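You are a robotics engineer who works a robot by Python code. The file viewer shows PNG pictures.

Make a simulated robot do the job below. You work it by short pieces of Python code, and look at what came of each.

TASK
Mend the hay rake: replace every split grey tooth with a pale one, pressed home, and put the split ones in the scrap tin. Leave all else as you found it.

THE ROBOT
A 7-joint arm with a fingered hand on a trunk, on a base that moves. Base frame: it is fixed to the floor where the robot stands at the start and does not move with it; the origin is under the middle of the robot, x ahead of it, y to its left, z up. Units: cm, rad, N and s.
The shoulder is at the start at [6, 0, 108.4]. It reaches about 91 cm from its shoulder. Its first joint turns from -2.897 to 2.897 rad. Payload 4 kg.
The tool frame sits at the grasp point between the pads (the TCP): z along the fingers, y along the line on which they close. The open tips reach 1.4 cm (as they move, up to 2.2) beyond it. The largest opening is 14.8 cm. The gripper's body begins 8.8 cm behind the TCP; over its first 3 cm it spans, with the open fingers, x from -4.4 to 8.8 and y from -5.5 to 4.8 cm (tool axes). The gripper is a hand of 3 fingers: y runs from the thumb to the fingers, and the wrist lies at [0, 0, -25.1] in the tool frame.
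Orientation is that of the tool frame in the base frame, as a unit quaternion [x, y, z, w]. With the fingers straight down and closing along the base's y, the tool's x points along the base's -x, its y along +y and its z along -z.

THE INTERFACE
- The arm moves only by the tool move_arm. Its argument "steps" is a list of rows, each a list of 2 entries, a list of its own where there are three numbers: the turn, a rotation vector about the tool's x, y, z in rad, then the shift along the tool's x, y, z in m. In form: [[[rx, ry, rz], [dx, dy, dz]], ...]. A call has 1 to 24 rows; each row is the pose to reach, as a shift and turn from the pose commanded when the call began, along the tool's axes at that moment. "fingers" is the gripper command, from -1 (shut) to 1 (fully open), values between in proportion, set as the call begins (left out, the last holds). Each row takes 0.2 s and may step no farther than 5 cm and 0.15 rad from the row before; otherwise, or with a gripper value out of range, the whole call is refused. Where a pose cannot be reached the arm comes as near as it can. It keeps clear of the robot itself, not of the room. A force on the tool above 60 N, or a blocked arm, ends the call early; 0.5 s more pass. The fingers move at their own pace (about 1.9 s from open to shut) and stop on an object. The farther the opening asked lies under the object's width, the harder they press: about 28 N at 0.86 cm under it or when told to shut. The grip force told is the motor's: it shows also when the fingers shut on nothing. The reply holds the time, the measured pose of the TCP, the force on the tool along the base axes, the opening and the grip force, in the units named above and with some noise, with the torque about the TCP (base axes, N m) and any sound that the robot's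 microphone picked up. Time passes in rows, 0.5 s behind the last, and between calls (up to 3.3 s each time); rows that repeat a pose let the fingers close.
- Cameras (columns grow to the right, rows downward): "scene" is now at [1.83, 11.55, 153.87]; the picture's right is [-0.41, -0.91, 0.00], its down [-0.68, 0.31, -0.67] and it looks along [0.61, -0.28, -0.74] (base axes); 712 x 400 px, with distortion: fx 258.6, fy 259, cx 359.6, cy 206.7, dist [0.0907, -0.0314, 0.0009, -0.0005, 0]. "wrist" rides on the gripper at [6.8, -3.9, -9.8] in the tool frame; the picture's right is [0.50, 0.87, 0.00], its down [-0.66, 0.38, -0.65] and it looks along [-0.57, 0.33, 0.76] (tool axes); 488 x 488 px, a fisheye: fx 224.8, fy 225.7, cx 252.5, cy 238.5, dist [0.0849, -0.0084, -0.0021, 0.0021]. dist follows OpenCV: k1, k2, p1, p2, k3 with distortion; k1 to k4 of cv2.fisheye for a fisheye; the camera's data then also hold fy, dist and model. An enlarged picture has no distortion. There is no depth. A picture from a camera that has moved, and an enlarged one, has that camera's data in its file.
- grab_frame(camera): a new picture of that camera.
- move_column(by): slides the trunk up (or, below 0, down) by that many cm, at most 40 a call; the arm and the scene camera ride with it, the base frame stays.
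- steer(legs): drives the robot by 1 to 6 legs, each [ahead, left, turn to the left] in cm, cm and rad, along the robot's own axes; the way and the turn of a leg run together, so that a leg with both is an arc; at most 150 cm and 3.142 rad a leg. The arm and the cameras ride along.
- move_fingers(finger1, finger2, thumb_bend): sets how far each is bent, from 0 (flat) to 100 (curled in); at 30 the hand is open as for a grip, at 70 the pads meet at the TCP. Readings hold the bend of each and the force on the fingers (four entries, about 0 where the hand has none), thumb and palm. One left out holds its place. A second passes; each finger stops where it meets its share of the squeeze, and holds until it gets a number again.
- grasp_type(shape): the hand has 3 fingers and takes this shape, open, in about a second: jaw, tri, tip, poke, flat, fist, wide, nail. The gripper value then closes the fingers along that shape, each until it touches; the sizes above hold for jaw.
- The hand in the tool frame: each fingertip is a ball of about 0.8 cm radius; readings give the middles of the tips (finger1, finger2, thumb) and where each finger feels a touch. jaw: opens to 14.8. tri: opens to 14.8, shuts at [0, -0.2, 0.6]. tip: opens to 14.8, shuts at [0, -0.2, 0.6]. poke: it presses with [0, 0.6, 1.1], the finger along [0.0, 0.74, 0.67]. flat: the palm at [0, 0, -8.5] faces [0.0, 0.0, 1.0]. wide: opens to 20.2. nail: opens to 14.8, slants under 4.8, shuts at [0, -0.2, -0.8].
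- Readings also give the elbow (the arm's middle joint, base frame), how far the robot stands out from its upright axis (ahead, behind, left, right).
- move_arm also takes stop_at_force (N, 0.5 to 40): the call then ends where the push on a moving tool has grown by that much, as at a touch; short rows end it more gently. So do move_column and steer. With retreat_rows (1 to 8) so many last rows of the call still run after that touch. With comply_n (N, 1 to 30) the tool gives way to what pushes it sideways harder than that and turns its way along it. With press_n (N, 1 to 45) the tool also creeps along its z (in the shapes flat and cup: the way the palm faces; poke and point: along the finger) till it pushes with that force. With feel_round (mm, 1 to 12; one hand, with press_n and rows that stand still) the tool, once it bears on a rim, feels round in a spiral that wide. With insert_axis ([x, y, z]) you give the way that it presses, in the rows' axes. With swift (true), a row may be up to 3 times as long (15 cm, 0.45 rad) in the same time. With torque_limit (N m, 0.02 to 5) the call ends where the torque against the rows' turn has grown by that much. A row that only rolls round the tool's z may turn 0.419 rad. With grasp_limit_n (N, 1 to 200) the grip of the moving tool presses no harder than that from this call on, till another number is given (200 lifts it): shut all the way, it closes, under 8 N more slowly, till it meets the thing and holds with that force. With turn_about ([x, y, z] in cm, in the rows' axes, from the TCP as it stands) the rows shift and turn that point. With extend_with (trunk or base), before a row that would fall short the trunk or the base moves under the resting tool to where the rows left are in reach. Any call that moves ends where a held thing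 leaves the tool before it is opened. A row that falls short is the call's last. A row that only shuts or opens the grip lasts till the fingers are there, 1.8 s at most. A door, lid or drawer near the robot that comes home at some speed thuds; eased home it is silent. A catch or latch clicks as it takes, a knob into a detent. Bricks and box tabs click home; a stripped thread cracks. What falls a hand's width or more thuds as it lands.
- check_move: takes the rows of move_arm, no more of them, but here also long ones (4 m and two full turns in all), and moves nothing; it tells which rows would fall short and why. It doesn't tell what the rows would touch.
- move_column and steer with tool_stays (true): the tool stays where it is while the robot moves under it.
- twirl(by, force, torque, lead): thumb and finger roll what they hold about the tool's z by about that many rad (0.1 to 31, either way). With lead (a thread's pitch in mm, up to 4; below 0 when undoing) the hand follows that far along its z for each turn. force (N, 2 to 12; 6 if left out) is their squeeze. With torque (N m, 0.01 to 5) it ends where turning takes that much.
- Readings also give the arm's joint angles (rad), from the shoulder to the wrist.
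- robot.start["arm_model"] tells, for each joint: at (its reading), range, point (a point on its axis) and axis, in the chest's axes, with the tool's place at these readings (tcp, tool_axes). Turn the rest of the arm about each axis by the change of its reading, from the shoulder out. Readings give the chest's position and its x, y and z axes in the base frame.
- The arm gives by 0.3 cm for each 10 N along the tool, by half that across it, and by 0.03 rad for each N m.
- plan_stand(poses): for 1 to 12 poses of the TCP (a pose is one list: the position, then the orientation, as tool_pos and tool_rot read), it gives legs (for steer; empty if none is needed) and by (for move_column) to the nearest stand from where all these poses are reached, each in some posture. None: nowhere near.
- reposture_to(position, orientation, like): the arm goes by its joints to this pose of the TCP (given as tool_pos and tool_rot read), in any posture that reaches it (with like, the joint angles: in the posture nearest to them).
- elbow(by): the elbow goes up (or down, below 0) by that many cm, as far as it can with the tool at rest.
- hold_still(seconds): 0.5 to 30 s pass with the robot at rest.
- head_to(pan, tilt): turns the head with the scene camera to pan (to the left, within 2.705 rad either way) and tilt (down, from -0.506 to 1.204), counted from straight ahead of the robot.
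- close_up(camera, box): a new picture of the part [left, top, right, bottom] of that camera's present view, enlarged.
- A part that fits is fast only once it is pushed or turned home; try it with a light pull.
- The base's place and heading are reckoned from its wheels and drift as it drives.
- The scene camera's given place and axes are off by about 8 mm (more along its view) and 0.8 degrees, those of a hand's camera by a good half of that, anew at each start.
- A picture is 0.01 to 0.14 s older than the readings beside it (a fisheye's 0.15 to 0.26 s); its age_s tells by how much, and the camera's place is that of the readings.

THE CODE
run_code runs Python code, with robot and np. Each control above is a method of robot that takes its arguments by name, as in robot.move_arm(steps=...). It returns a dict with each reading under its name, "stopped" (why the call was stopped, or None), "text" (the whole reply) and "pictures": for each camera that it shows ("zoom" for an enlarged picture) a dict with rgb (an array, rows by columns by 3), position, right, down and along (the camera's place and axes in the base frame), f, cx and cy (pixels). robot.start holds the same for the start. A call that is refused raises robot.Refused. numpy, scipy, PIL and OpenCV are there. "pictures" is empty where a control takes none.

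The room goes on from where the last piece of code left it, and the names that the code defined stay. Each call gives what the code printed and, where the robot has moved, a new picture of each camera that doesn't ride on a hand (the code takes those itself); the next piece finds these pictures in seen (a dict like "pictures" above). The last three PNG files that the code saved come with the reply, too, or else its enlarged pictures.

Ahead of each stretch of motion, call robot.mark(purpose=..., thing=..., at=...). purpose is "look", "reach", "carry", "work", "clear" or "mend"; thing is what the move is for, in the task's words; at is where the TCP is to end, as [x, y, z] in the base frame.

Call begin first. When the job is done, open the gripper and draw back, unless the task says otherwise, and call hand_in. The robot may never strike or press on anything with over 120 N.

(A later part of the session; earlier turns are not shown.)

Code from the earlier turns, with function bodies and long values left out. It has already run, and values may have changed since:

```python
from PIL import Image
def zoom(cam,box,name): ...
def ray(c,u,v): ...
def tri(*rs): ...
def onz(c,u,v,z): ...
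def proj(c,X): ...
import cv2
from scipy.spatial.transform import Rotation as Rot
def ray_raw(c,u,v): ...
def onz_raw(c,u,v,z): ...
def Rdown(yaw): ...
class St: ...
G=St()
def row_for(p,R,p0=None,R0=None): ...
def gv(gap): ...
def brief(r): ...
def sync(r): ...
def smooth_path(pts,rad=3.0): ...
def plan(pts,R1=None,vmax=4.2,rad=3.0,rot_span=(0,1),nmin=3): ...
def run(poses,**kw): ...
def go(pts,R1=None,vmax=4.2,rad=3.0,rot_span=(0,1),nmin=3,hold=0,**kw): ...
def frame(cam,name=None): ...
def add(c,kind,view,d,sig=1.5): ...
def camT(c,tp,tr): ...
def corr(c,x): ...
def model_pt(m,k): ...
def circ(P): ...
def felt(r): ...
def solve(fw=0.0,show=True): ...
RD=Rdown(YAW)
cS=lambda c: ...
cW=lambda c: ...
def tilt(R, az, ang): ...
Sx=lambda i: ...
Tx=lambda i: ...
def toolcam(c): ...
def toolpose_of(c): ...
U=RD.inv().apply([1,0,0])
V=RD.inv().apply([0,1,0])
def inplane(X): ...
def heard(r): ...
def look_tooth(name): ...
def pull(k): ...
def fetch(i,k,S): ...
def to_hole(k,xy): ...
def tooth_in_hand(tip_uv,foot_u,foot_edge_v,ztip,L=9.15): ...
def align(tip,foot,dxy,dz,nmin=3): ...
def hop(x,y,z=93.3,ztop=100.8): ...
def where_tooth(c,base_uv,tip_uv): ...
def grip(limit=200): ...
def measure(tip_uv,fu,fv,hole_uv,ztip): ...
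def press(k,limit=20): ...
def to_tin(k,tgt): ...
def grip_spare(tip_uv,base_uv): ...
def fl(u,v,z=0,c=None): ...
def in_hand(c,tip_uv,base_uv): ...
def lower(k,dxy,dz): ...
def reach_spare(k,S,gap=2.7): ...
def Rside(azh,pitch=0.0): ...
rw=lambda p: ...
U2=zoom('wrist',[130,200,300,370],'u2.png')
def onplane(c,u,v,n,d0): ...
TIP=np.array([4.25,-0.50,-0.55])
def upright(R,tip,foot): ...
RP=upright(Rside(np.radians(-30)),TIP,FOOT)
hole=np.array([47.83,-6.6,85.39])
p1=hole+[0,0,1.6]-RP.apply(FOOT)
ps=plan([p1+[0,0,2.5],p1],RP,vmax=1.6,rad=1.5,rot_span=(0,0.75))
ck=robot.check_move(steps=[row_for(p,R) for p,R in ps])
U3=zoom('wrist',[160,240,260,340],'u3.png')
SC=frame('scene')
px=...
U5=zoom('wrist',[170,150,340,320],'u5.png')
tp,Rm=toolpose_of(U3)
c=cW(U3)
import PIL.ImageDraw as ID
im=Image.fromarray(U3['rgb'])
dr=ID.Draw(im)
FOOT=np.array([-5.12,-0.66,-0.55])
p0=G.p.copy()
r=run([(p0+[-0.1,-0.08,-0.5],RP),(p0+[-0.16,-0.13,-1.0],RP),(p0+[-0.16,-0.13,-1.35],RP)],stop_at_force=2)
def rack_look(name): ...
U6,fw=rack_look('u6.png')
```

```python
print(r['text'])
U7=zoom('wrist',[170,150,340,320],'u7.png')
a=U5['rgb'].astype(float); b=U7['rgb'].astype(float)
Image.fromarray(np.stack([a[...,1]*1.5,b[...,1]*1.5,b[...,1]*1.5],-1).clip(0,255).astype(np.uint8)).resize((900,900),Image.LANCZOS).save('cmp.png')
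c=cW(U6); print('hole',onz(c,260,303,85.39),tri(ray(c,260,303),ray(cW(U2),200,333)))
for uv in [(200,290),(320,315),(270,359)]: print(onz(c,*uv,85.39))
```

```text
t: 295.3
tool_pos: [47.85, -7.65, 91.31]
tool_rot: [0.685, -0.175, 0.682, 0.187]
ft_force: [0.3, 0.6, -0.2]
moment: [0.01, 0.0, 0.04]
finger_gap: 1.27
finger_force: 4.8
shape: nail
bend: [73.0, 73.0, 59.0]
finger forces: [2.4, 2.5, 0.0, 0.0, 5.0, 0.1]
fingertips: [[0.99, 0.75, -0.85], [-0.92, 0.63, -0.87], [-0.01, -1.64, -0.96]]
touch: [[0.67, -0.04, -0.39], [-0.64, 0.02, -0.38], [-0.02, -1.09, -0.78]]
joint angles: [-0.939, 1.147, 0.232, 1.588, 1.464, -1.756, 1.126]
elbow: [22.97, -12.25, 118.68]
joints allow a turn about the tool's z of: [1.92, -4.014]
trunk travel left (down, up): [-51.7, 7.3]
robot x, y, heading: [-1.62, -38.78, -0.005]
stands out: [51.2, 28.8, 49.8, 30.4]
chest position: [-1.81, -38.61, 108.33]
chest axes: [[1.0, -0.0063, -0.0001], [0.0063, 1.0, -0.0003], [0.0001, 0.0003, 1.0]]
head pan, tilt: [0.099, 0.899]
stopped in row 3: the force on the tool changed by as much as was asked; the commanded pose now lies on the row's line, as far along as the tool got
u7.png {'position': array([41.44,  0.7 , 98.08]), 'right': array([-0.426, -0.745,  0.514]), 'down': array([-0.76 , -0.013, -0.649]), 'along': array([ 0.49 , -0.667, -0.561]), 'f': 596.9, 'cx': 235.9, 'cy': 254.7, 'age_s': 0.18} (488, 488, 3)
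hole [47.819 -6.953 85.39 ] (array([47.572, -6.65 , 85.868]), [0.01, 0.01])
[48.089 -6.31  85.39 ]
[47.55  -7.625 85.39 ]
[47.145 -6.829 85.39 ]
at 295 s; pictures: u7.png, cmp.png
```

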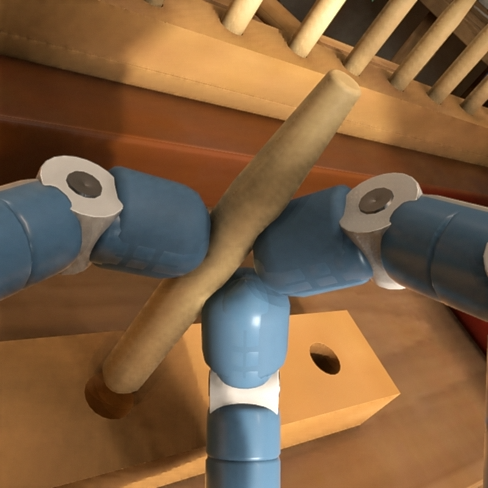

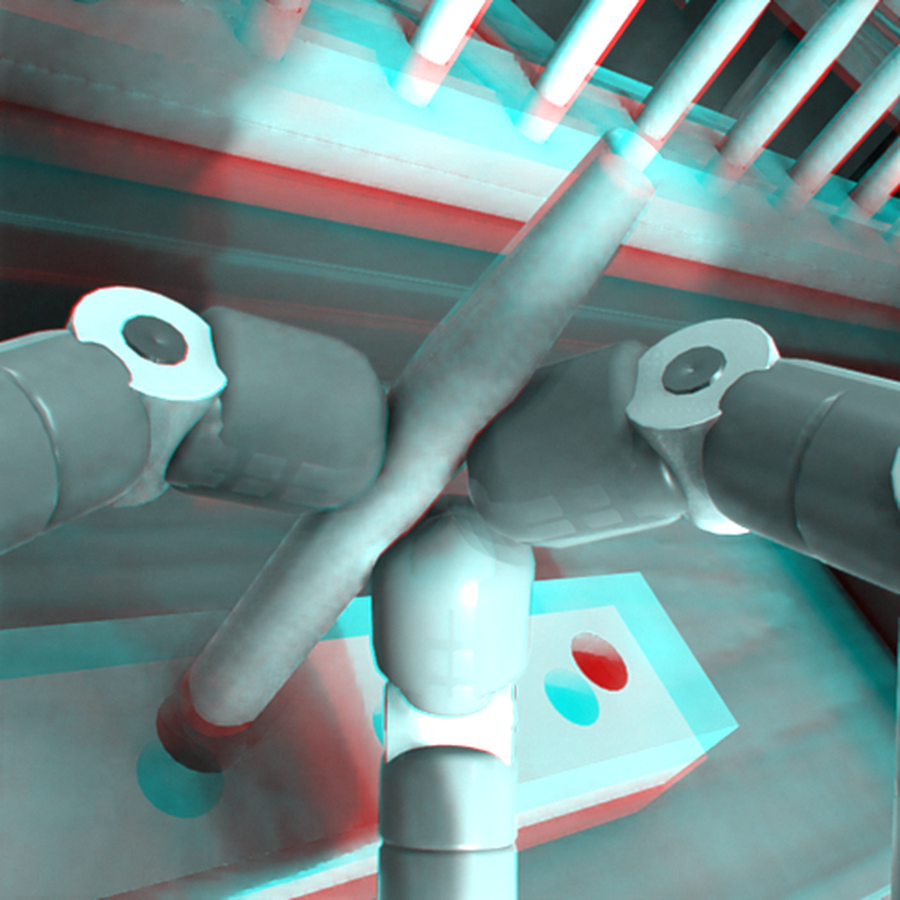

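```python
for dl in (0.1,0.35,0.6):
    f_=onz(c,291-36.5*dl,252+47.7*dl,86.1); h_=onz(c,260,303,86.1); print(dl,h_-f_)
d=onz(c,260,303,86.1)-onz(c,291-36.5*0.35,252+47.7*0.35,86.1)
G.R=RP
p0=G.p.copy(); print(p0)
r=run([(p0+d*0.5+[0,0,0.1],RP),(p0+d*0.9+[0,0,0.1],RP),(p0+d*0.9+[0,0,0.0],RP)]); brief(r)
U8,fw=rack_look('u8.png')
```

```text
0.1 [-0.491  0.518  0.   ]
0.35 [-0.365  0.357  0.   ]
0.6 [-0.241  0.198  0.   ]
[47.85 -7.65 91.31]
stopped: None | t: 296.2 | tool_pos: [47.5, -7.3, 91.3] | ft_force: [0.5, -0.5, -0.7] | moment: [-0.04, -0.02, -0.01] | finger_gap: 1.21 | finger_force: 5.3 | finger forces: [2.0, 2.1, 0.1, 0.1, 4.1, 0.1] | fingertips: [[0.83, 0.67, -0.92], [-0.65, 0.74, -1.03], [0.03, -1.64, -0.81]]
u8.png {'position': array([40.97,  1.11, 98.11]), 'right': array([-0.425, -0.745,  0.515]), 'down': array([-0.762, -0.013, -0.647]), 'along': array([ 0.488, -0.667, -0.562]), 'f': 1454.1, 'cx': 568.9, 'cy': -40.3, 'age_s': 0.179} (488, 488, 3)
foot [47.262 -6.483 86.24 ] [287.343 268.379] on rack [258.38  305.915]
at 296 s; pictures: scene, u8.png
```

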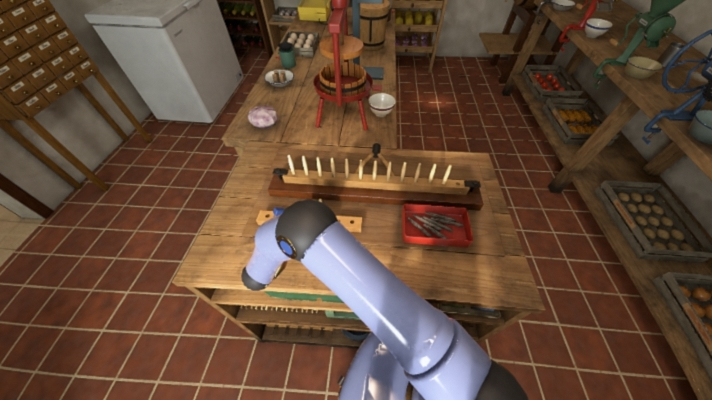

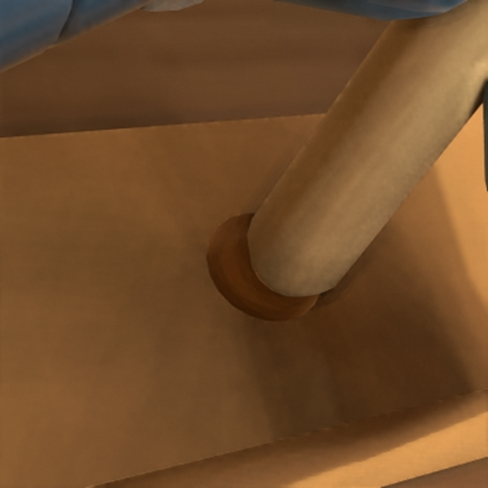

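```python
c=cW(U8)
for dl in (0.15,0.35,0.55): print(dl,onz(c,266,266,86.1)-onz(c,297-36.5*dl,250+47.7*dl,86.1))
d=onz(c,266,266,86.1)-onz(c,297-36.5*0.35,250+47.7*0.35,86.1)
p0=G.p+d*0.85
r=run([(p0,RP),(p0,RP)]+[(p0-[0,0,z],RP) for z in (0.12,0.24,0.36,0.48,0.6)],stop_at_force=2); brief(r); print(r.get('touch'))
G.R=RP
U9,fw=rack_look('u9.png'); U10=zoom('wrist',[170,150,340,320],'u10.png')
```

```text
0.15 [-0.061  0.34   0.   ]
0.35 [0.04 0.21 0.  ]
0.55 [0.14  0.082 0.   ]
stopped: None | t: 297.9 | tool_pos: [47.53, -7.12, 90.79] | ft_force: [-0.6, 0.6, -0.3] | moment: [-0.03, -0.02, 0.01] | finger_gap: 1.21 | finger_force: 5.5 | finger forces: [2.1, 2.3, 0.0, 0.0, 4.1, 0.0] | fingertips: [[0.83, 0.67, -0.92], [-0.65, 0.74, -1.03], [0.03, -1.64, -0.81]]
[[0.75, -0.03, -0.73], [-0.81, 0.0, -0.57], [0.04, -1.03, -0.67]]
u9.png {'position': array([41.04,  1.23, 97.49]), 'right': array([-0.425, -0.745,  0.514]), 'down': array([-0.761, -0.013, -0.648]), 'along': array([ 0.49 , -0.667, -0.561]), 'f': 1454.1, 'cx': 568.9, 'cy': -40.3, 'age_s': 0.171} (488, 488, 3)
foot [47.357 -6.357 85.629] [287.29  268.372] on rack [280.582 277.11 ]
u10.png {'position': array([41.04,  1.23, 97.49]), 'right': array([-0.425, -0.745,  0.514]), 'down': array([-0.761, -0.013, -0.648]), 'along': array([ 0.49 , -0.667, -0.561]), 'f': 596.9, 'cx': 235.9, 'cy': 254.7, 'age_s': 0.171} (488, 488, 3)
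at 298 s; pictures: scene, u9.png, u10.png
```

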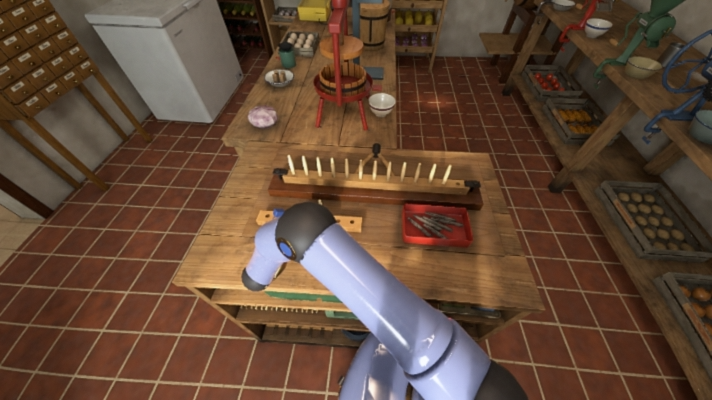

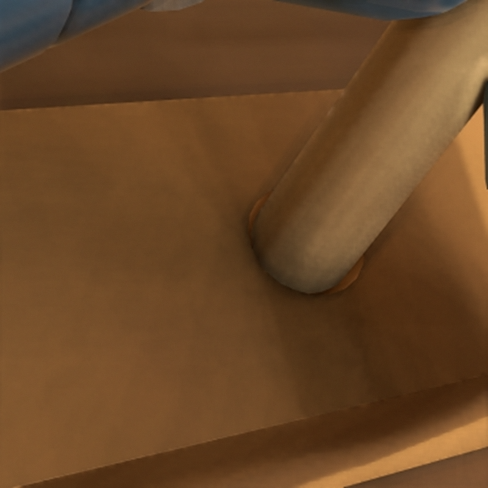

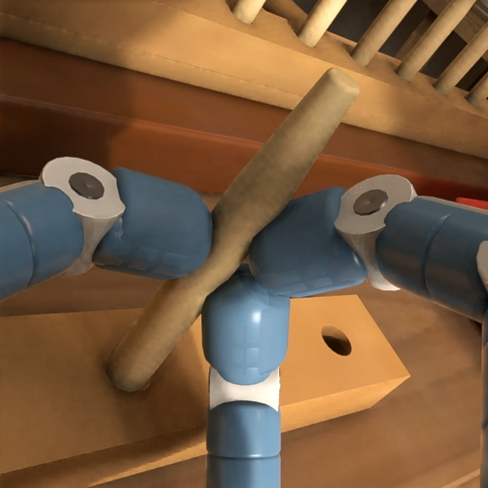

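```python
p0=G.p.copy()
r=run([(p0-[0,0,z],RP) for z in (0.1,0.2,0.3,0.4,0.5,0.6,0.7)],stop_at_force=2); brief(r); print(r.get('touch'))
G.R=RP
U9,fw=rack_look('u9.png'); U11=zoom('wrist',[170,150,340,320],'u11.png')
```

```text
stopped: None | t: 299.8 | tool_pos: [47.52, -7.09, 90.01] | ft_force: [-1.1, -0.2, 0.3] | moment: [0.01, 0.04, -0.02] | finger_gap: 1.2 | finger_force: 5.0 | finger forces: [2.3, 2.1, 0.0, 0.1, 4.2, 0.1] | fingertips: [[0.83, 0.67, -0.92], [-0.65, 0.74, -1.03], [0.03, -1.64, -0.81]]
[[0.75, 0.04, -0.62], [-0.84, 0.0, -0.58], [0.0, -1.02, -0.71]]
u9.png {'position': array([41.04,  1.24, 96.88]), 'right': array([-0.424, -0.745,  0.515]), 'down': array([-0.761, -0.014, -0.648]), 'along': array([ 0.49 , -0.667, -0.561]), 'f': 1454.1, 'cx': 568.9, 'cy': -40.3, 'age_s': 0.162} (488, 488, 3)
foot [47.357 -6.344 85.018] [287.345 268.329] on rack [303.884 246.826]
u11.png {'position': array([41.04,  1.24, 96.88]), 'right': array([-0.424, -0.745,  0.515]), 'down': array([-0.761, -0.014, -0.648]), 'along': array([ 0.49 , -0.667, -0.561]), 'f': 596.9, 'cx': 235.9, 'cy': 254.7, 'age_s': 0.162} (488, 488, 3)
at 300 s; pictures: scene, u9.png, u11.png
```

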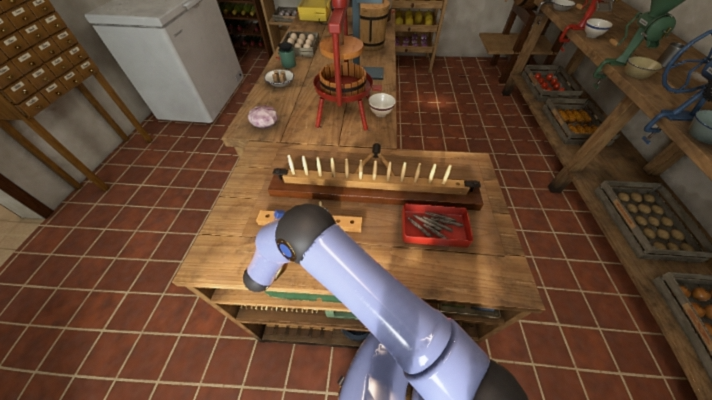

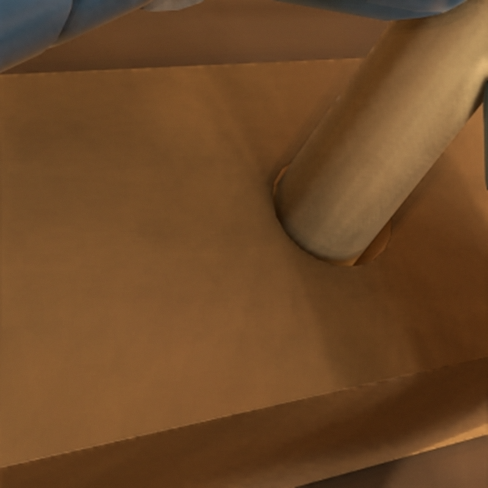

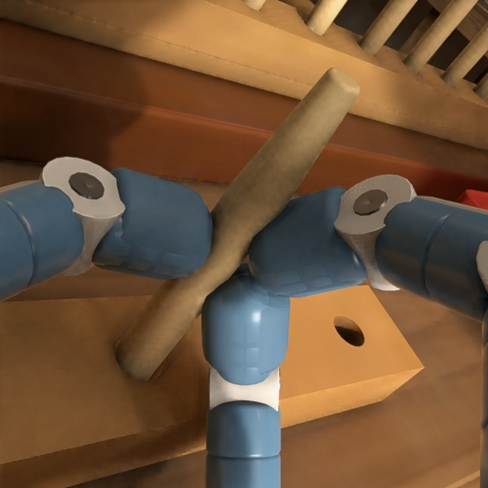

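```python
p0=G.p.copy(); h=RP.apply([0,0,1])
robot.mark(purpose='clear',thing='pale tooth in the rack',at=[float(v) for v in p0-h*4+[0,0,2]])
r=run([(p0,RP),(p0+[0,0,0.1],RP),(p0-h*0.3+[0,0,0.45],RP),(p0-h*1.3+[0,0,0.8],RP),(p0-h*2.8+[0,0,1.3],RP),(p0-h*4+[0,0,2.0],RP)],fingers=gv(2.7)); brief(r); heard(r)
U12=zoom('wrist',[170,130,340,300],'u12.png')
```

```text
stopped: None | t: 302.1 | tool_pos: [44.11, -5.14, 92.2] | ft_force: [1.1, 0.0, 0.8] | moment: [0.0, 0.03, 0.01] | finger_gap: 2.7 | finger_force: 0.0 | finger forces: [0.1, 0.0, 0.0, 0.1, 0.1, 0.1] | fingertips: [[1.91, 1.11, -0.78], [-1.86, 1.15, -0.85], [0.09, -2.07, -0.78]]
u12.png {'position': array([37.75,  3.24, 99.03]), 'right': array([-0.426, -0.745,  0.513]), 'down': array([-0.76 , -0.013, -0.65 ]), 'along': array([ 0.491, -0.667, -0.56 ]), 'f': 583.8, 'cx': 236.1, 'cy': 314.9, 'age_s': 0.185} (488, 488, 3)
at 302 s; pictures: scene, u12.png
```

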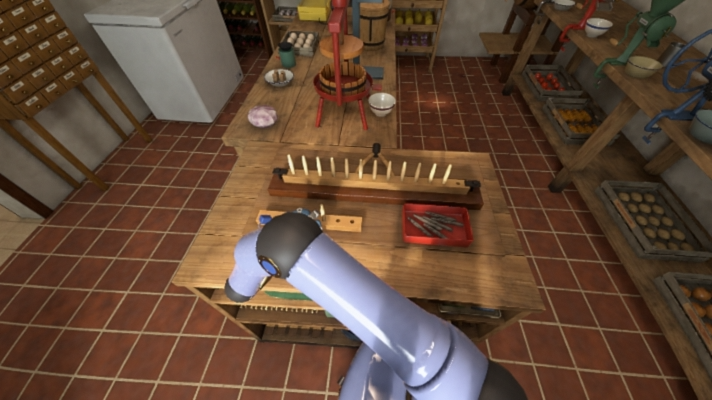

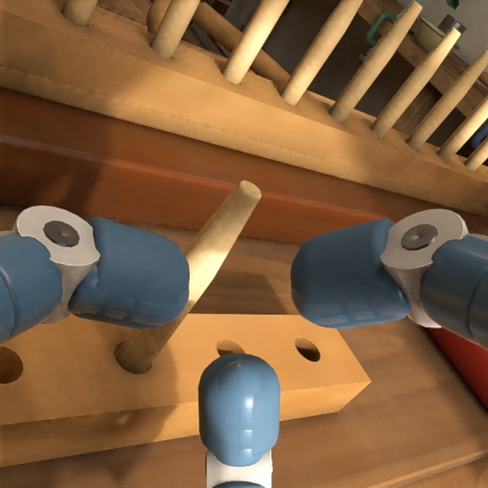

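```python
RD0=RD
RD=Rdown(np.radians(29.3-180)); print(RD.apply([1,0,0]))
S=np.array([47.6,-6.55,0])
robot.mark(purpose='reach',thing='pale tooth for hole 13',at=[47.6,-6.55,88.7])
ps=plan([[42.5,-4.5,99.5],[S[0],S[1],98.5]],RD,vmax=2.0,rad=4,rot_span=(0.1,1.0))
ck=robot.check_move(steps=[row_for(p,R) for p,R in ps]); print(len(ps),ck['text']); assert 'every row' in ck['text']
ck=robot.check_move(steps=[row_for(ps[-1][0],RD),row_for([47.6,-6.55,88.7],RD),row_for([47.6,-6.55,98.5],RD),row_for([58,-49.4,98.6],RD),row_for([63.2,-49.4,97.5],RD),row_for([63.2,-49.4,92.8],RD),row_for([63.2,-49.4,102],RD)]); print(ck['text'])
r=run(ps); print(r['text']); print(np.array(r['tool_pos'])-G.p)
r=robot.grasp_type(shape='jaw'); brief(r); G.last=r
V1=zoom('wrist',[180,120,330,270],'v1.png'); V2=frame('wrist','v2.png')
```

```text
[0.872 0.489 0.   ]
19 every row is in reach
fingertips at the last pose, as now bent (base frame): [[49.7, -6.5, 99.4], [46.4, -8.4, 99.4], [46.5, -4.7, 99.4]]
every row is in reach
fingertips at the last pose, as now bent (base frame): [[65.4, -49.3, 102.9], [62.1, -51.2, 102.9], [62.2, -47.5, 102.9]]
t: 306.3
tool_pos: [47.57, -6.48, 98.53]
tool_rot: [0.968, 0.253, 0.001, 0.001]
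ft_force: [0.1, 0.0, 0.1]
moment: [0.02, -0.01, -0.02]
finger_gap: 2.7
finger_force: 0.1
shape: nail
bend: [68.0, 68.0, 56.0]
finger forces: [0.0, 0.0, 0.0, 0.1, 0.0, 0.0]
fingertips: [[1.91, 1.11, -0.78], [-1.73, 1.1, -0.81], [0.09, -2.07, -0.78]]
joint angles: [-0.143, 0.778, 0.852, 1.351, 2.552, -1.269, -1.066]
elbow: [28.7, -32.26, 130.47]
joints allow a turn about the tool's z of: [4.189, -2.094]
trunk travel left (down, up): [-51.7, 7.3]
robot x, y, heading: [-1.62, -38.78, -0.005]
stands out: [56.4, 28.8, 42.0, 30.4]
chest position: [-1.87, -38.57, 108.06]
chest axes: [[1.0, -0.0063, 0.0001], [0.0063, 1.0, -0.0001], [-0.0001, 0.0001, 1.0]]
head pan, tilt: [0.099, 0.899]
[-0.03  0.07  0.03]
stopped: None | t: 307.2 | tool_pos: [47.59, -6.48, 98.52] | ft_force: [0.4, -0.6, 0.1] | moment: [0.0, 0.01, -0.06] | finger_gap: 14.06 | finger_force: 0.0 | finger forces: [0.1, 0.0, 0.0, 0.1, 0.0, 0.2] | fingertips: [[6.96, 4.0, 0.75], [-6.88, 4.01, 0.7], [0.0, -7.99, 0.64]]
v1.png {'position': array([ 51.53,   0.38, 108.38]), 'right': array([ 0.859, -0.511,  0.003]), 'down': array([-0.39 , -0.65 ,  0.652]), 'along': array([-0.331, -0.561, -0.758]), 'f': 659.1, 'cx': 235.1, 'cy': 388.5, 'age_s': 0.177} (488, 488, 3)
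at 307 s; pictures: scene, v1.png, v2.png
```

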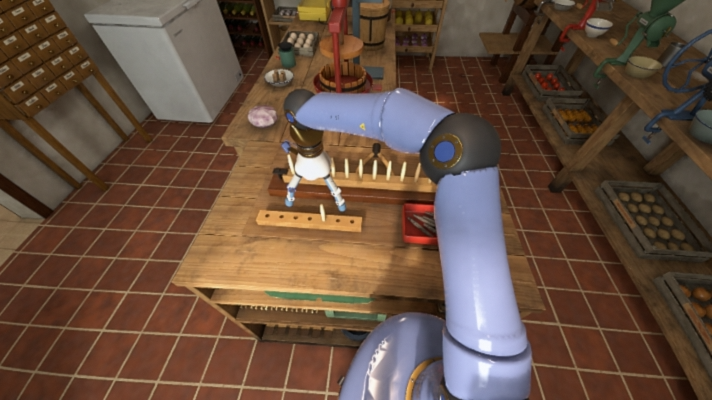

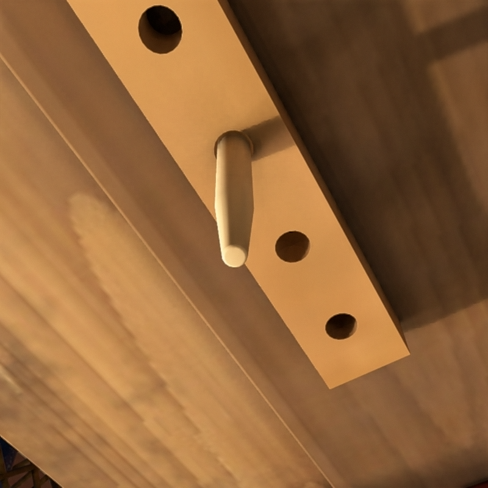

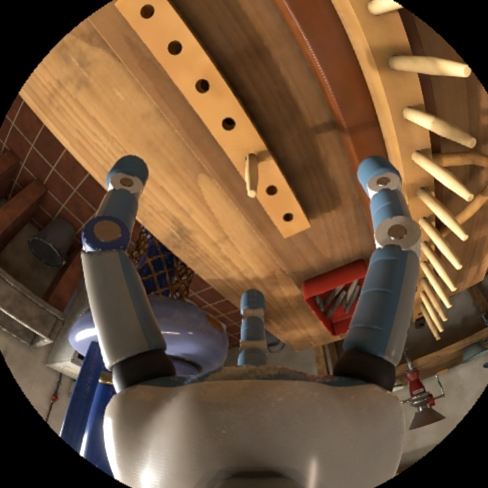

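```python
c=cW(V1)
b=onz(c,234,149,85.39); t=onz(c,234,257,92.886); print(b,t)
hs={4:onz(c,160,29,85.39),5:b,6:onz(c,292.5,246,85.39),7:onz(c,341,326,85.39)}
for i,hh in hs.items(): print(i,hh,hh-Sx(i))
want=RD.apply(-U*0.05-V*0.17)   # where the tooth should stand in the hand
tg=0.5*(b+t)-want; tg[2]=88.68; print(tg)
p0=G.p.copy()
ps=plan([tg],RD,vmax=1.5)
r=run(ps,fingers=gv(2.4)); brief(r); print(np.array(r['tool_pos'])-G.p)
G.pre=look_tooth('pre13.png')
```

```text
[47.375 -6.52  85.39 ] [47.301 -6.594 92.886]
4 [47.32  -2.007 85.39 ] [-1.332  0.111 -0.002]
5 [47.375 -6.52  85.39 ] [-1.218  0.099 -0.002]
6 [ 47.385 -11.019  85.39 ] [-1.148  0.101 -0.002]
7 [ 47.405 -15.534  85.39 ] [-1.069  0.087 -0.002]
[47.46  -6.685 88.68 ]
stopped: None | t: 309.7 | tool_pos: [47.55, -6.68, 88.71] | ft_force: [0.1, -0.5, -0.8] | moment: [0.0, 0.01, 0.01] | finger_gap: 2.86 | finger_force: 0.5 | finger forces: [0.0, 0.0, 0.1, 0.0, 0.1, 0.0] | fingertips: [[1.63, 0.96, 0.5], [-1.61, 0.93, 0.5], [0.1, -2.38, 0.54]]
[0.09  0.005 0.03 ]
pre13.png {'position': array([51.51,  0.17, 98.62]), 'right': array([ 0.86 , -0.51 ,  0.005]), 'down': array([-0.389, -0.649,  0.654]), 'along': array([-0.331, -0.565, -0.756]), 'f': 688.5, 'cx': 235.3, 'cy': 255.8, 'age_s': 0.166} (488, 488, 3)
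at 310 s; pictures: scene, pre13.png
```

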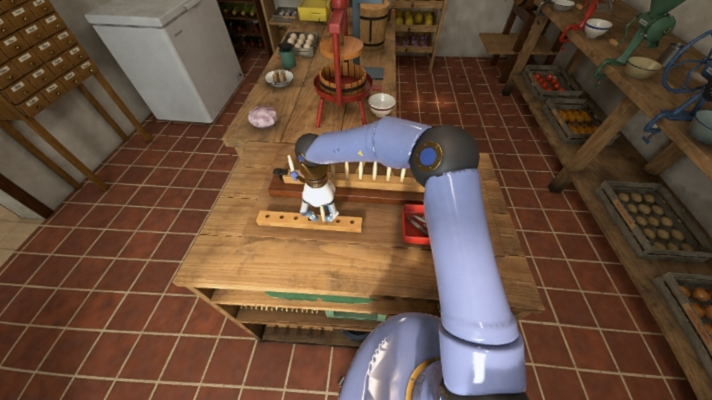

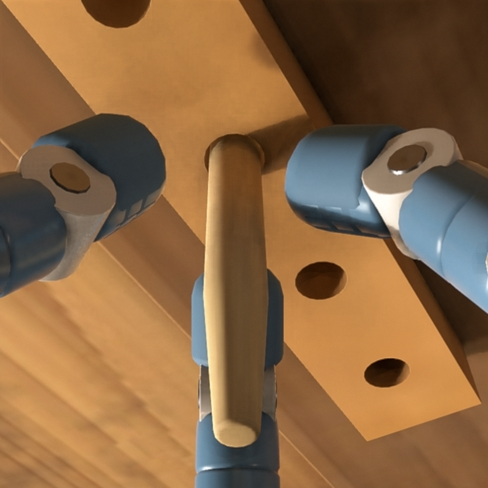

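```python
cc,z=in_hand(G.pre,(235,433),(235,158))
r=robot.move_fingers(finger1=72,finger2=72,thumb_bend=68.0); G.last=r; brief(r); felt(r)
r,X,off,R1=grip(18); G.ztip=r['tool_pos'][2]-92.886
G.post=look_tooth('post13.png')
```

```text
z 88.76498822622263 tooth in hand [ 0.138 -0.1   -4.121] [ 0.095 -0.094  3.375] [ 0.111 -0.097  0.751]
stopped: None | t: 311.0 | tool_pos: [47.56, -6.68, 88.72] | ft_force: [0.4, 0.0, 0.1] | moment: [-0.01, -0.02, 0.0] | finger_gap: 0.96 | finger_force: 0.6 | finger forces: [0.1, 0.1, 0.0, 0.0, 0.1, 0.1] | fingertips: [[1.13, 0.64, 0.66], [-1.09, 0.69, 0.63], [0.02, -1.46, 0.61]]
tips circle [ 0.003 -0.107] 1.35 -> [47.51  -6.585 88.72 ]
stopped: None | t: 311.9 | tool_pos: [47.56, -6.68, 88.71] | ft_force: [0.6, -0.3, 0.0] | moment: [-0.02, -0.01, 0.02] | finger_gap: 1.01 | finger_force: 18.1 | finger forces: [15.3, 15.0, 0.0, 0.1, 16.0, 0.1] | fingertips: [[0.86, 0.6, 0.45], [-0.84, 0.55, 0.51], [-0.02, -1.26, 0.5]]
touch [[0.42, 0.33, 0.52], [-0.49, 0.19, 0.53], [-0.03, -0.67, 0.55]]
tips circle [ 0.031 -0.146] 1.12 -> [47.516 -6.537 88.71 ]
touch circle [ 0.019 -0.091] 0.58 -> [47.532 -6.592 88.71 ]
post13.png {'position': array([51.52,  0.16, 98.63]), 'right': array([ 0.86 , -0.51 ,  0.004]), 'down': array([-0.389, -0.649,  0.654]), 'along': array([-0.331, -0.564, -0.756]), 'f': 688.5, 'cx': 235.3, 'cy': 255.8, 'age_s': 0.172} (488, 488, 3)
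at 312 s; pictures: scene, post13.png
```

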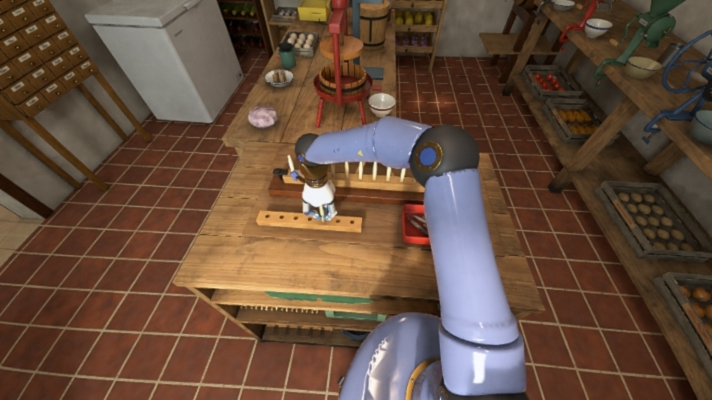

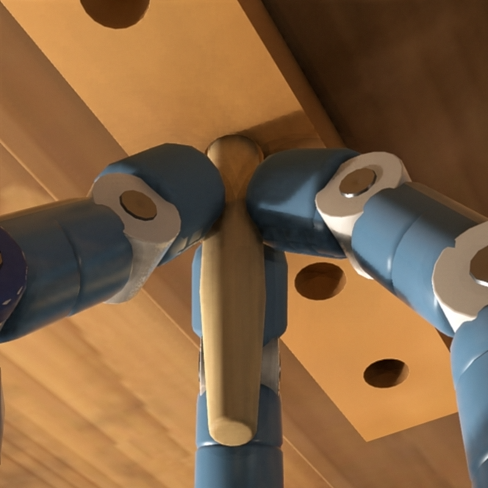

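```python
p0=G.p.copy(); x,y=63.3,-49.3
robot.mark(purpose='carry',thing='pale tooth to hole 13',at=[x,y,95.8])
ps=plan([p0+[0,0,10],[x-5.5,y+1,99.6],[x,y,99.4]],RD,vmax=3.6,rad=[3,4])
ck=robot.check_move(steps=[row_for(p,R) for p,R in ps]); print(len(ps),ck['text']); assert 'every row' in ck['text']
r=run(ps); brief(r); heard(r); print('err',np.array(r['tool_pos'])-G.p,r['joint angles'])
G.e1=zoom('wrist',[180,160,330,310],'over13.png'); G.e2=zoom('wrist',[215,140,295,220],'foot13.png')
```

```text
19 every row is in reach
fingertips at the last pose, as now bent (base frame): [[64.4, -49.3, 99.0], [62.8, -50.1, 99.0], [62.8, -48.2, 99.0]]
stopped: None | t: 316.1 | tool_pos: [63.18, -49.13, 99.27] | ft_force: [-0.6, -0.1, -0.4] | moment: [0.01, 0.0, 0.0] | finger_gap: 1.03 | finger_force: 18.4 | finger forces: [15.6, 14.8, 0.1, 0.0, 16.3, 0.0] | fingertips: [[0.86, 0.41, 0.52], [-0.84, 0.55, 0.51], [-0.02, -1.26, 0.5]]
err [-0.12  0.17 -0.13] [0.527, 0.974, 0.852, 0.941, 2.468, -1.463, -1.958]
over13.png {'position': array([ 67.15, -42.5 , 109.15]), 'right': array([ 0.86 , -0.51 , -0.002]), 'down': array([-0.385, -0.652,  0.653]), 'along': array([-0.334, -0.561, -0.757]), 'f': 688.5, 'cx': 235.3, 'cy': 255.8, 'age_s': 0.186} (488, 488, 3)
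foot13.png {'position': array([ 67.15, -42.5 , 109.15]), 'right': array([ 0.86 , -0.51 , -0.002]), 'down': array([-0.385, -0.652,  0.653]), 'along': array([-0.334, -0.561, -0.757]), 'f': 1282.0, 'cx': 228.3, 'cy': 593.0, 'age_s': 0.186} (488, 488, 3)
at 316 s; pictures: scene, over13.png, foot13.png
```

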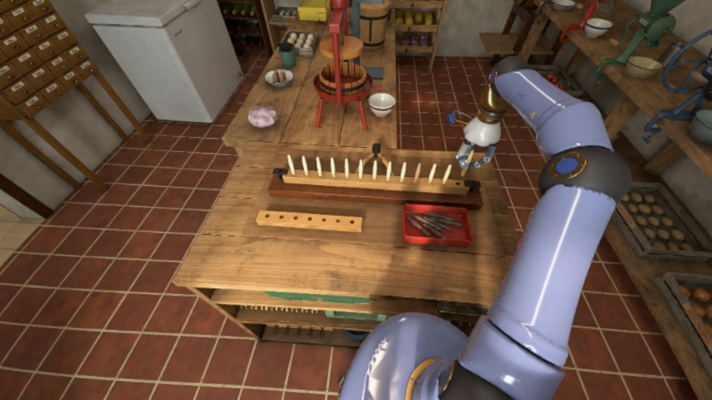

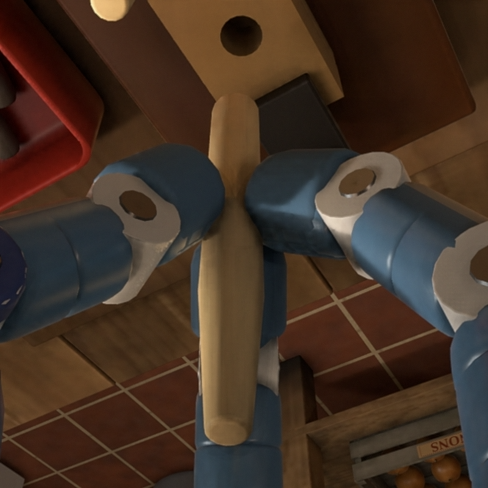

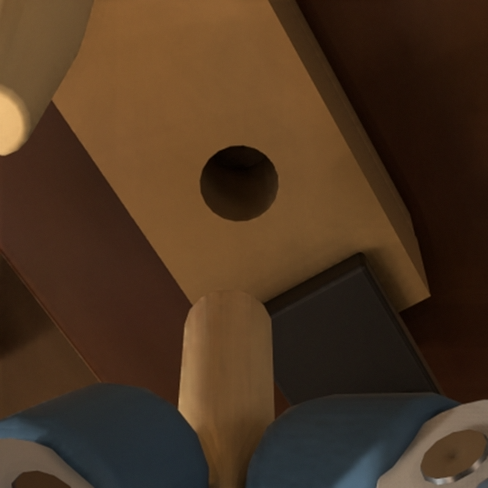

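```python
tip,foot,ax=tooth_in_hand((227,431),228,289,-4.18,L=9.58)
tp,Rm=toolpose_of(G.e2)
hole=onz(cW(G.e2),239.5,183,89.71); fw=tp+Rm.apply(foot); print('hole',hole,'foot',fw,'tool',tp)
d=hole-fw
r=align(tip,foot,d[:2],-3.6,nmin=5); print(np.array(r['tool_pos'])-G.p)
G.e3=zoom('wrist',[225,165,285,225],'al13.png')
W5=zoom('scene',[440,140,500,200],'sc13.png')
```

```text
tip [ 0.    -0.218 -4.18 ] foot [ 0.053 -0.081  5.4  ] at grip [ 0.026 -0.151  0.5  ] lean deg 0.8755266610880299
hole [ 63.298 -49.098  89.71 ] foot [ 63.033 -49.209  93.939] tool [ 63.135 -49.216  99.339]
stopped: None | t: 317.6 | tool_pos: [63.48, -49.17, 95.91] | ft_force: [0.5, 0.3, -0.1] | moment: [0.02, -0.04, 0.0] | finger_gap: 1.02 | finger_force: 17.8 | finger forces: [15.5, 14.5, 0.0, 0.0, 16.3, 0.0] | fingertips: [[0.92, 0.4, 0.53], [-0.81, 0.46, 0.56], [-0.02, -1.26, 0.5]]
[-0.137  0.083  0.111]
al13.png {'position': array([ 67.57, -42.34, 105.88]), 'right': array([ 0.86 , -0.511, -0.014]), 'down': array([-0.379, -0.656,  0.652]), 'along': array([-0.342, -0.555, -0.758]), 'f': 1767.4, 'cx': 223.4, 'cy': 593.9, 'age_s': 0.162} (488, 488, 3)
sc13.png {'position': array([  0.48, -22.69, 153.17]), 'right': array([ 0.093, -0.996,  0.   ]), 'down': array([-0.779, -0.073, -0.622]), 'along': array([ 0.62 ,  0.058, -0.783]), 'f': 1737.7, 'cx': -372.3, 'cy': 441.9, 'age_s': 0.032} (398, 712, 3)
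at 318 s; pictures: scene, al13.png, sc13.png
```

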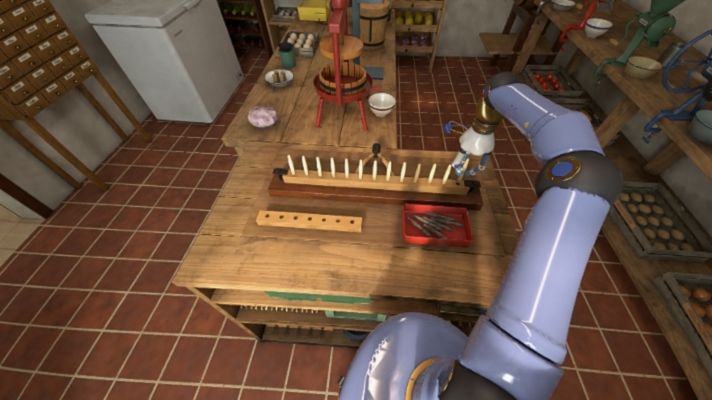

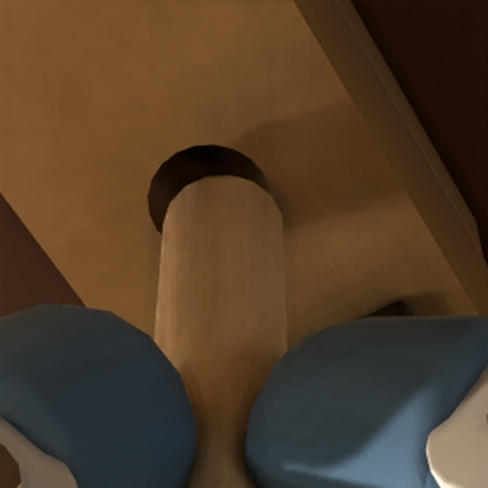

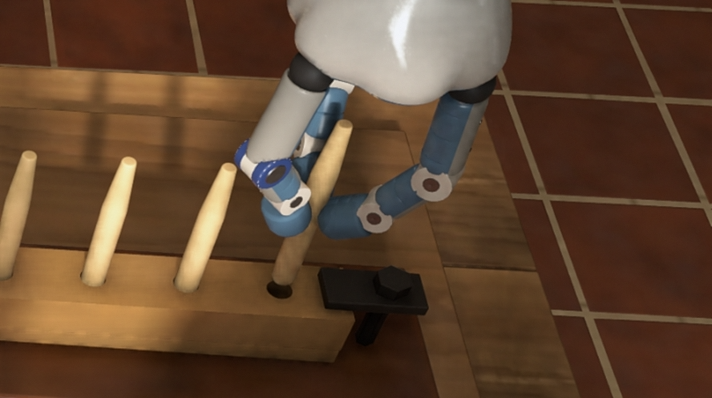

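```python
p0=G.p.copy()
r=run([(p0+[-0.1,-0.02,-0.25],G.R),(p0+[-0.16,-0.03,-0.5],G.R)]); brief(r); print(np.array(r['tool_pos'])-G.p)
G.e3=zoom('wrist',[225,165,285,225],'al13.png')
W5=zoom('scene',[440,150,480,195],'sc13.png')
```

```text
stopped: None | t: 318.4 | tool_pos: [63.43, -49.14, 95.24] | ft_force: [0.2, -0.1, 0.1] | moment: [-0.02, -0.02, 0.0] | finger_gap: 1.02 | finger_force: 18.1 | finger forces: [15.6, 14.5, 0.0, 0.0, 16.4, 0.0] | fingertips: [[0.92, 0.4, 0.53], [-0.81, 0.46, 0.56], [-0.02, -1.26, 0.5]]
[-0.027  0.143 -0.059]
al13.png {'position': array([ 67.54, -42.47, 105.18]), 'right': array([ 0.859, -0.511, -0.013]), 'down': array([-0.381, -0.655,  0.652]), 'along': array([-0.342, -0.556, -0.758]), 'f': 1767.4, 'cx': 223.4, 'cy': 593.9, 'age_s': 0.175} (488, 488, 3)
sc13.png {'position': array([  0.49, -22.69, 153.17]), 'right': array([ 0.093, -0.996,  0.   ]), 'down': array([-0.779, -0.073, -0.622]), 'along': array([ 0.619,  0.058, -0.783]), 'f': 2315.9, 'cx': -530.1, 'cy': 501.2, 'age_s': 0.045} (398, 712, 3)
at 318 s; pictures: scene, al13.png, sc13.png
```

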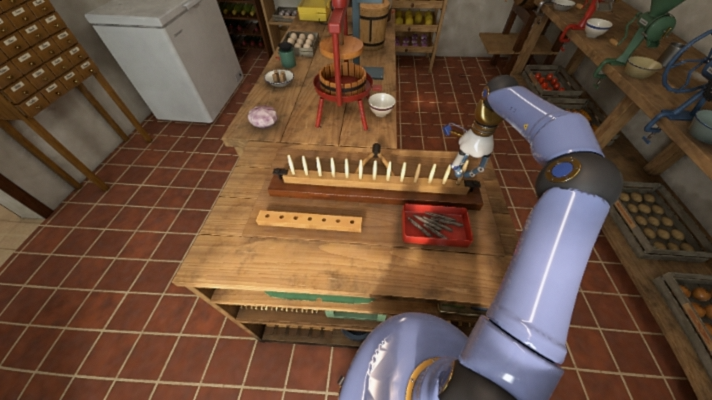

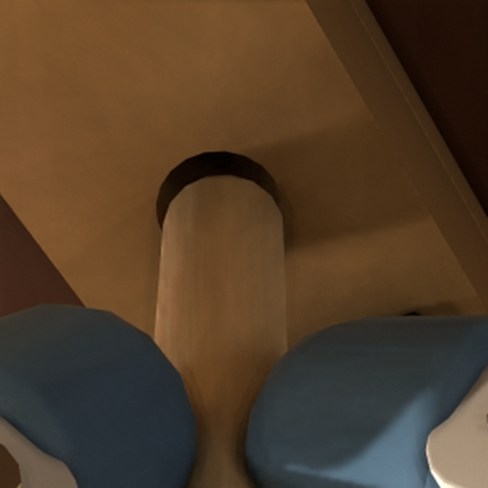

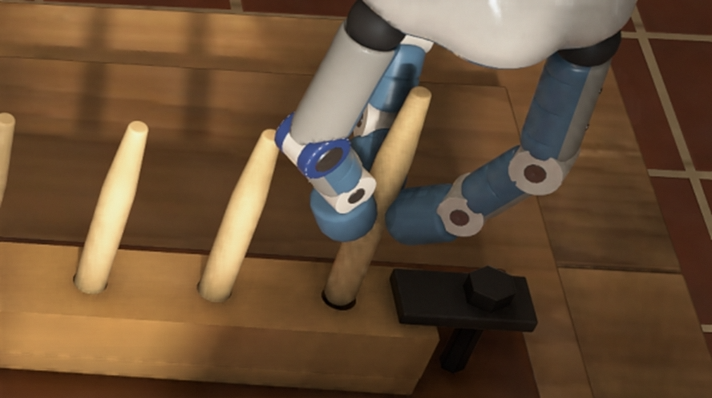

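```python
robot.mark(purpose='work',thing='pale tooth into hole 13',at=[63.45,-49.1,93.0])
p0=G.p+[0.03,0.07,0]
r=run([(p0-[0,0,z],G.R) for z in (0.0,0.15,0.3,0.5,0.7,0.95,1.2)],stop_at_force=3.5); brief(r); heard(r)
G.e3=zoom('wrist',[225,165,285,225],'low13.png')
if r['stopped'] is None and abs(r['ft_force'][2])<2.5: r=press(13,limit=20)
```

```text
stopped: None | t: 320.3 | tool_pos: [63.51, -49.2, 94.16] | ft_force: [-0.8, 0.3, -0.5] | moment: [-0.02, -0.02, 0.02] | finger_gap: 1.02 | finger_force: 17.8 | finger forces: [15.6, 14.5, 0.0, 0.0, 16.3, 0.0] | fingertips: [[0.92, 0.4, 0.53], [-0.81, 0.46, 0.56], [-0.02, -1.26, 0.5]]
low13.png {'position': array([ 67.54, -42.39, 104.09]), 'right': array([ 0.86 , -0.51 , -0.013]), 'down': array([-0.379, -0.656,  0.653]), 'along': array([-0.341, -0.557, -0.757]), 'f': 1767.4, 'cx': 223.4, 'cy': 593.9, 'age_s': 0.166} (488, 488, 3)
stopped: stopped in row 8: it sank and bears again, or is held from two sides; the commanded pose is now the measured one | t: 322.8 | tool_pos: [63.34, -49.24, 93.05] | ft_force: [-2.0, -1.4, 4.2] | moment: [-0.03, 0.03, 0.04] | finger_gap: 1.25 | finger_force: 19.9 | finger forces: [18.0, 19.5, 0.1, 0.0, 19.8, 0.0] | fingertips: [[0.78, 0.49, 0.34], [-0.75, 0.46, 0.45], [-0.02, -1.26, 0.5]]
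['the tool went since the first touch: [-0.04, -0.07, -0.03]', 'heard: snap']
[-0.61, -0.45, 5.03]
in13.png {'position': array([ 67.48, -42.58, 102.98]), 'right': array([ 0.862, -0.506, -0.013]), 'down': array([-0.378, -0.66 ,  0.649]), 'along': array([-0.337, -0.555, -0.76 ]), 'f': 688.5, 'cx': 235.3, 'cy': 255.8, 'age_s': 0.191} (488, 488, 3)
at 323 s; pictures: scene, low13.png, in13.png
```

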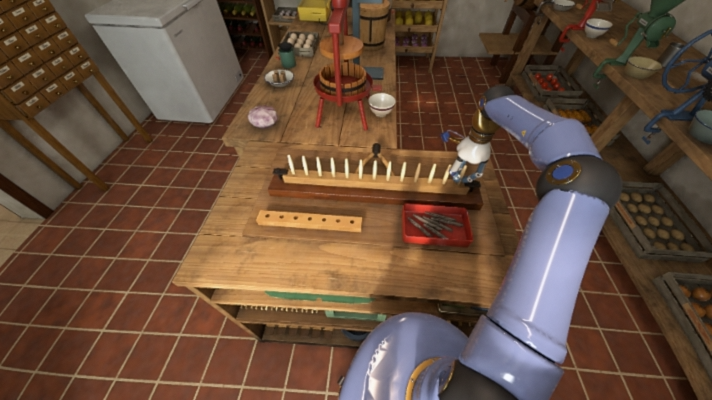

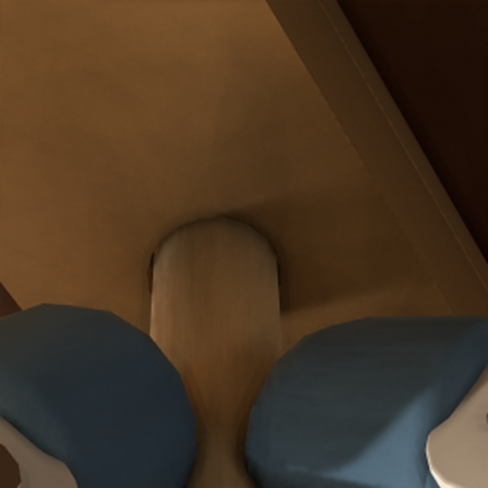

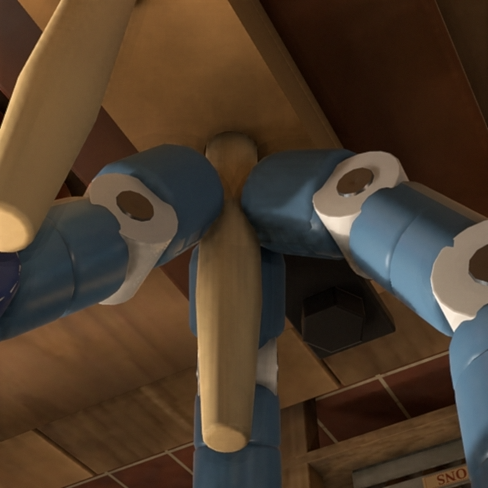

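```python
robot.mark(purpose='clear',thing='mended hay rake',at=[48,-64,113])
p0=G.p.copy()
ps=[(p0,G.R)]+plan([[p0[0],p0[1],102.5]],RD,vmax=3.0)
r=run(ps,fingers=gv(3.4),grasp_limit_n=200); brief(r); heard(r)
ps=plan([[57,-55,109],[48,-64,113]],RD,vmax=4.0,rad=5)
ck=robot.check_move(steps=[row_for(p,R) for p,R in ps]); assert 'every row' in ck['text'],ck['text']
r=run(ps,fingers=1); brief(r); heard(r)
Y1=zoom('scene',[265,140,385,210],'y1.png')
Y2=zoom('scene',[370,140,490,210],'y2.png')
Y3=zoom('scene',[390,195,485,255],'y3.png')
```

```text
stopped: None | t: 325.8 | tool_pos: [63.53, -49.06, 102.49] | ft_force: [0.3, -0.7, 0.0] | moment: [0.02, 0.01, 0.01] | finger_gap: 3.37 | finger_force: 0.0 | finger forces: [0.0, 0.1, 0.0, 0.0, 0.1, 0.0] | fingertips: [[2.22, 1.28, 0.64], [-2.14, 1.24, 0.62], [0.02, -2.57, 0.62]]
stopped: None | t: 328.0 | tool_pos: [47.9, -63.76, 113.05] | ft_force: [-0.1, 0.1, 0.4] | moment: [0.04, -0.01, 0.0] | finger_gap: 14.75 | finger_force: 0.0 | finger forces: [0.1, 0.0, 0.1, 0.0, 0.1, 0.0] | fingertips: [[7.13, 4.07, 0.61], [-7.09, 4.08, 0.6], [0.0, -8.14, 0.69]]
y1.png {'position': array([  0.46, -22.7 , 153.17]), 'right': array([ 0.093, -0.996,  0.   ]), 'down': array([-0.779, -0.073, -0.622]), 'along': array([ 0.62 ,  0.058, -0.783]), 'f': 1480.6, 'cx': 550.8, 'cy': 378.8, 'age_s': 0.033} (398, 712, 3)
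y2.png {'position': array([  0.46, -22.7 , 153.17]), 'right': array([ 0.093, -0.996,  0.   ]), 'down': array([-0.779, -0.073, -0.622]), 'along': array([ 0.62 ,  0.058, -0.783]), 'f': 1478.9, 'cx': -39.2, 'cy': 378.8, 'age_s': 0.033} (398, 712, 3)
y3.png {'position': array([  0.46, -22.7 , 153.17]), 'right': array([ 0.093, -0.996,  0.   ]), 'down': array([-0.779, -0.073, -0.622]), 'along': array([ 0.62 ,  0.058, -0.783]), 'f': 1723.7, 'cx': -155.2, 'cy': 77.5, 'age_s': 0.033} (398, 712, 3)
at 328 s; pictures: scene, y1.png, y2.png, y3.png
```

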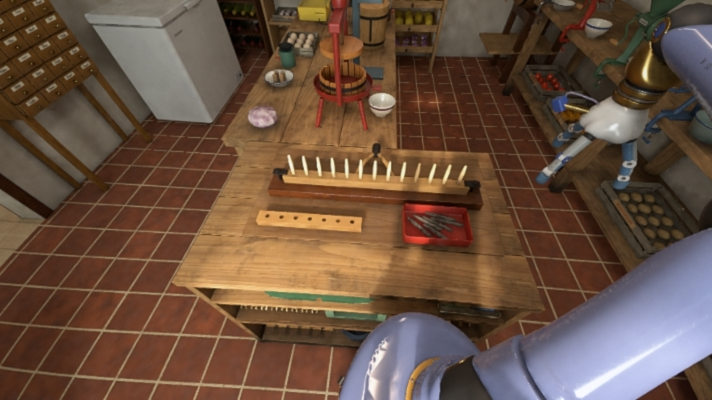

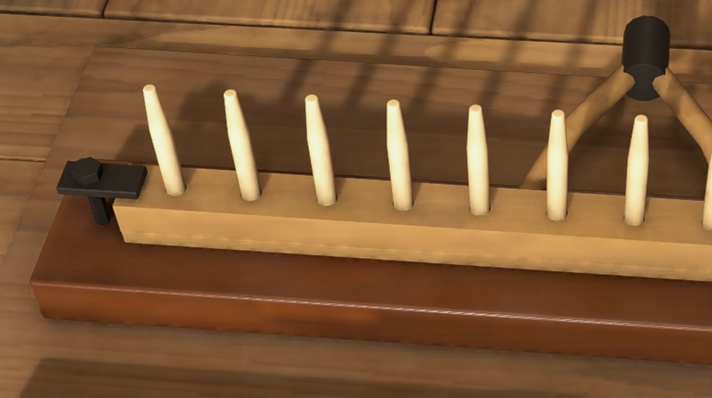

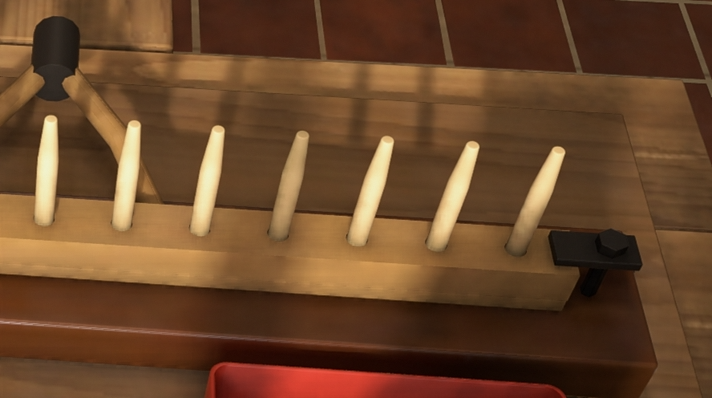

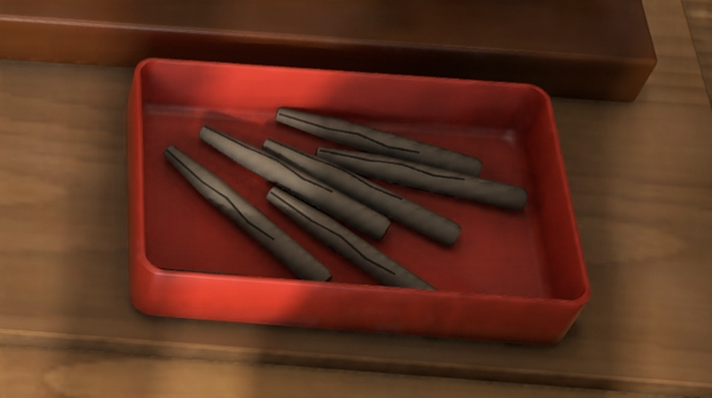

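```python
Y4=frame('wrist','y4.png')
c=corr(Y4,G.cw); X=np.array([48.8,-41,84])-c['position']
n=np.array([[[X@c['right']/(X@c['along']),X@c['down']/(X@c['along'])]]])
px=cv2.fisheye.distortPoints(n,np.array([[c['f'],0,c['cx']],[0,c['fy'],c['cy']],[0,0,1]]),np.array(c['dist']))[0,0]; print(px,X@c['along'])
tips=[onz(cS(Y1),*p,97.38) for p in [(149,89),(230,94),(311,99),(393,104),(475,109),(558,114),(641,119)]]+[onz(cS(Y2),*p,97.38) for p in [(134,125),(218,130),(303,135),(387,141),(472,146),(558,151)]]
tips=np.array(tips); k=np.polyfit(tips[:,1],tips[:,0],1); print('tips off the line (cm)',tips[:,0]-np.polyval(k,tips[:,1]))
try:
    x0=int(np.clip(px[0]-70,0,348)); y0=int(np.clip(px[1]-50,0,388))
    Y5=zoom('wrist',[x0,y0,x0+140,y0+100],'y5.png')
except Exception as e: print(e)
```

```text
[178.778   0.629] 22.092677482058463
tips off the line (cm) [-0.011 -0.009 -0.007 -0.     0.007  0.019  0.031 -0.014  0.003  0.025
 -0.039 -0.017  0.01 ]
y5.png {'position': array([ 51.91, -57.06, 122.97]), 'right': array([ 0.863, -0.506,  0.   ]), 'down': array([-0.381, -0.65 ,  0.657]), 'along': array([-0.332, -0.567, -0.754]), 'f': 229.9, 'cx': 492.9, 'cy': 492.9, 'age_s': 0.163} (488, 488, 3)
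at 328 s; pictures: y4.png, y5.png
```

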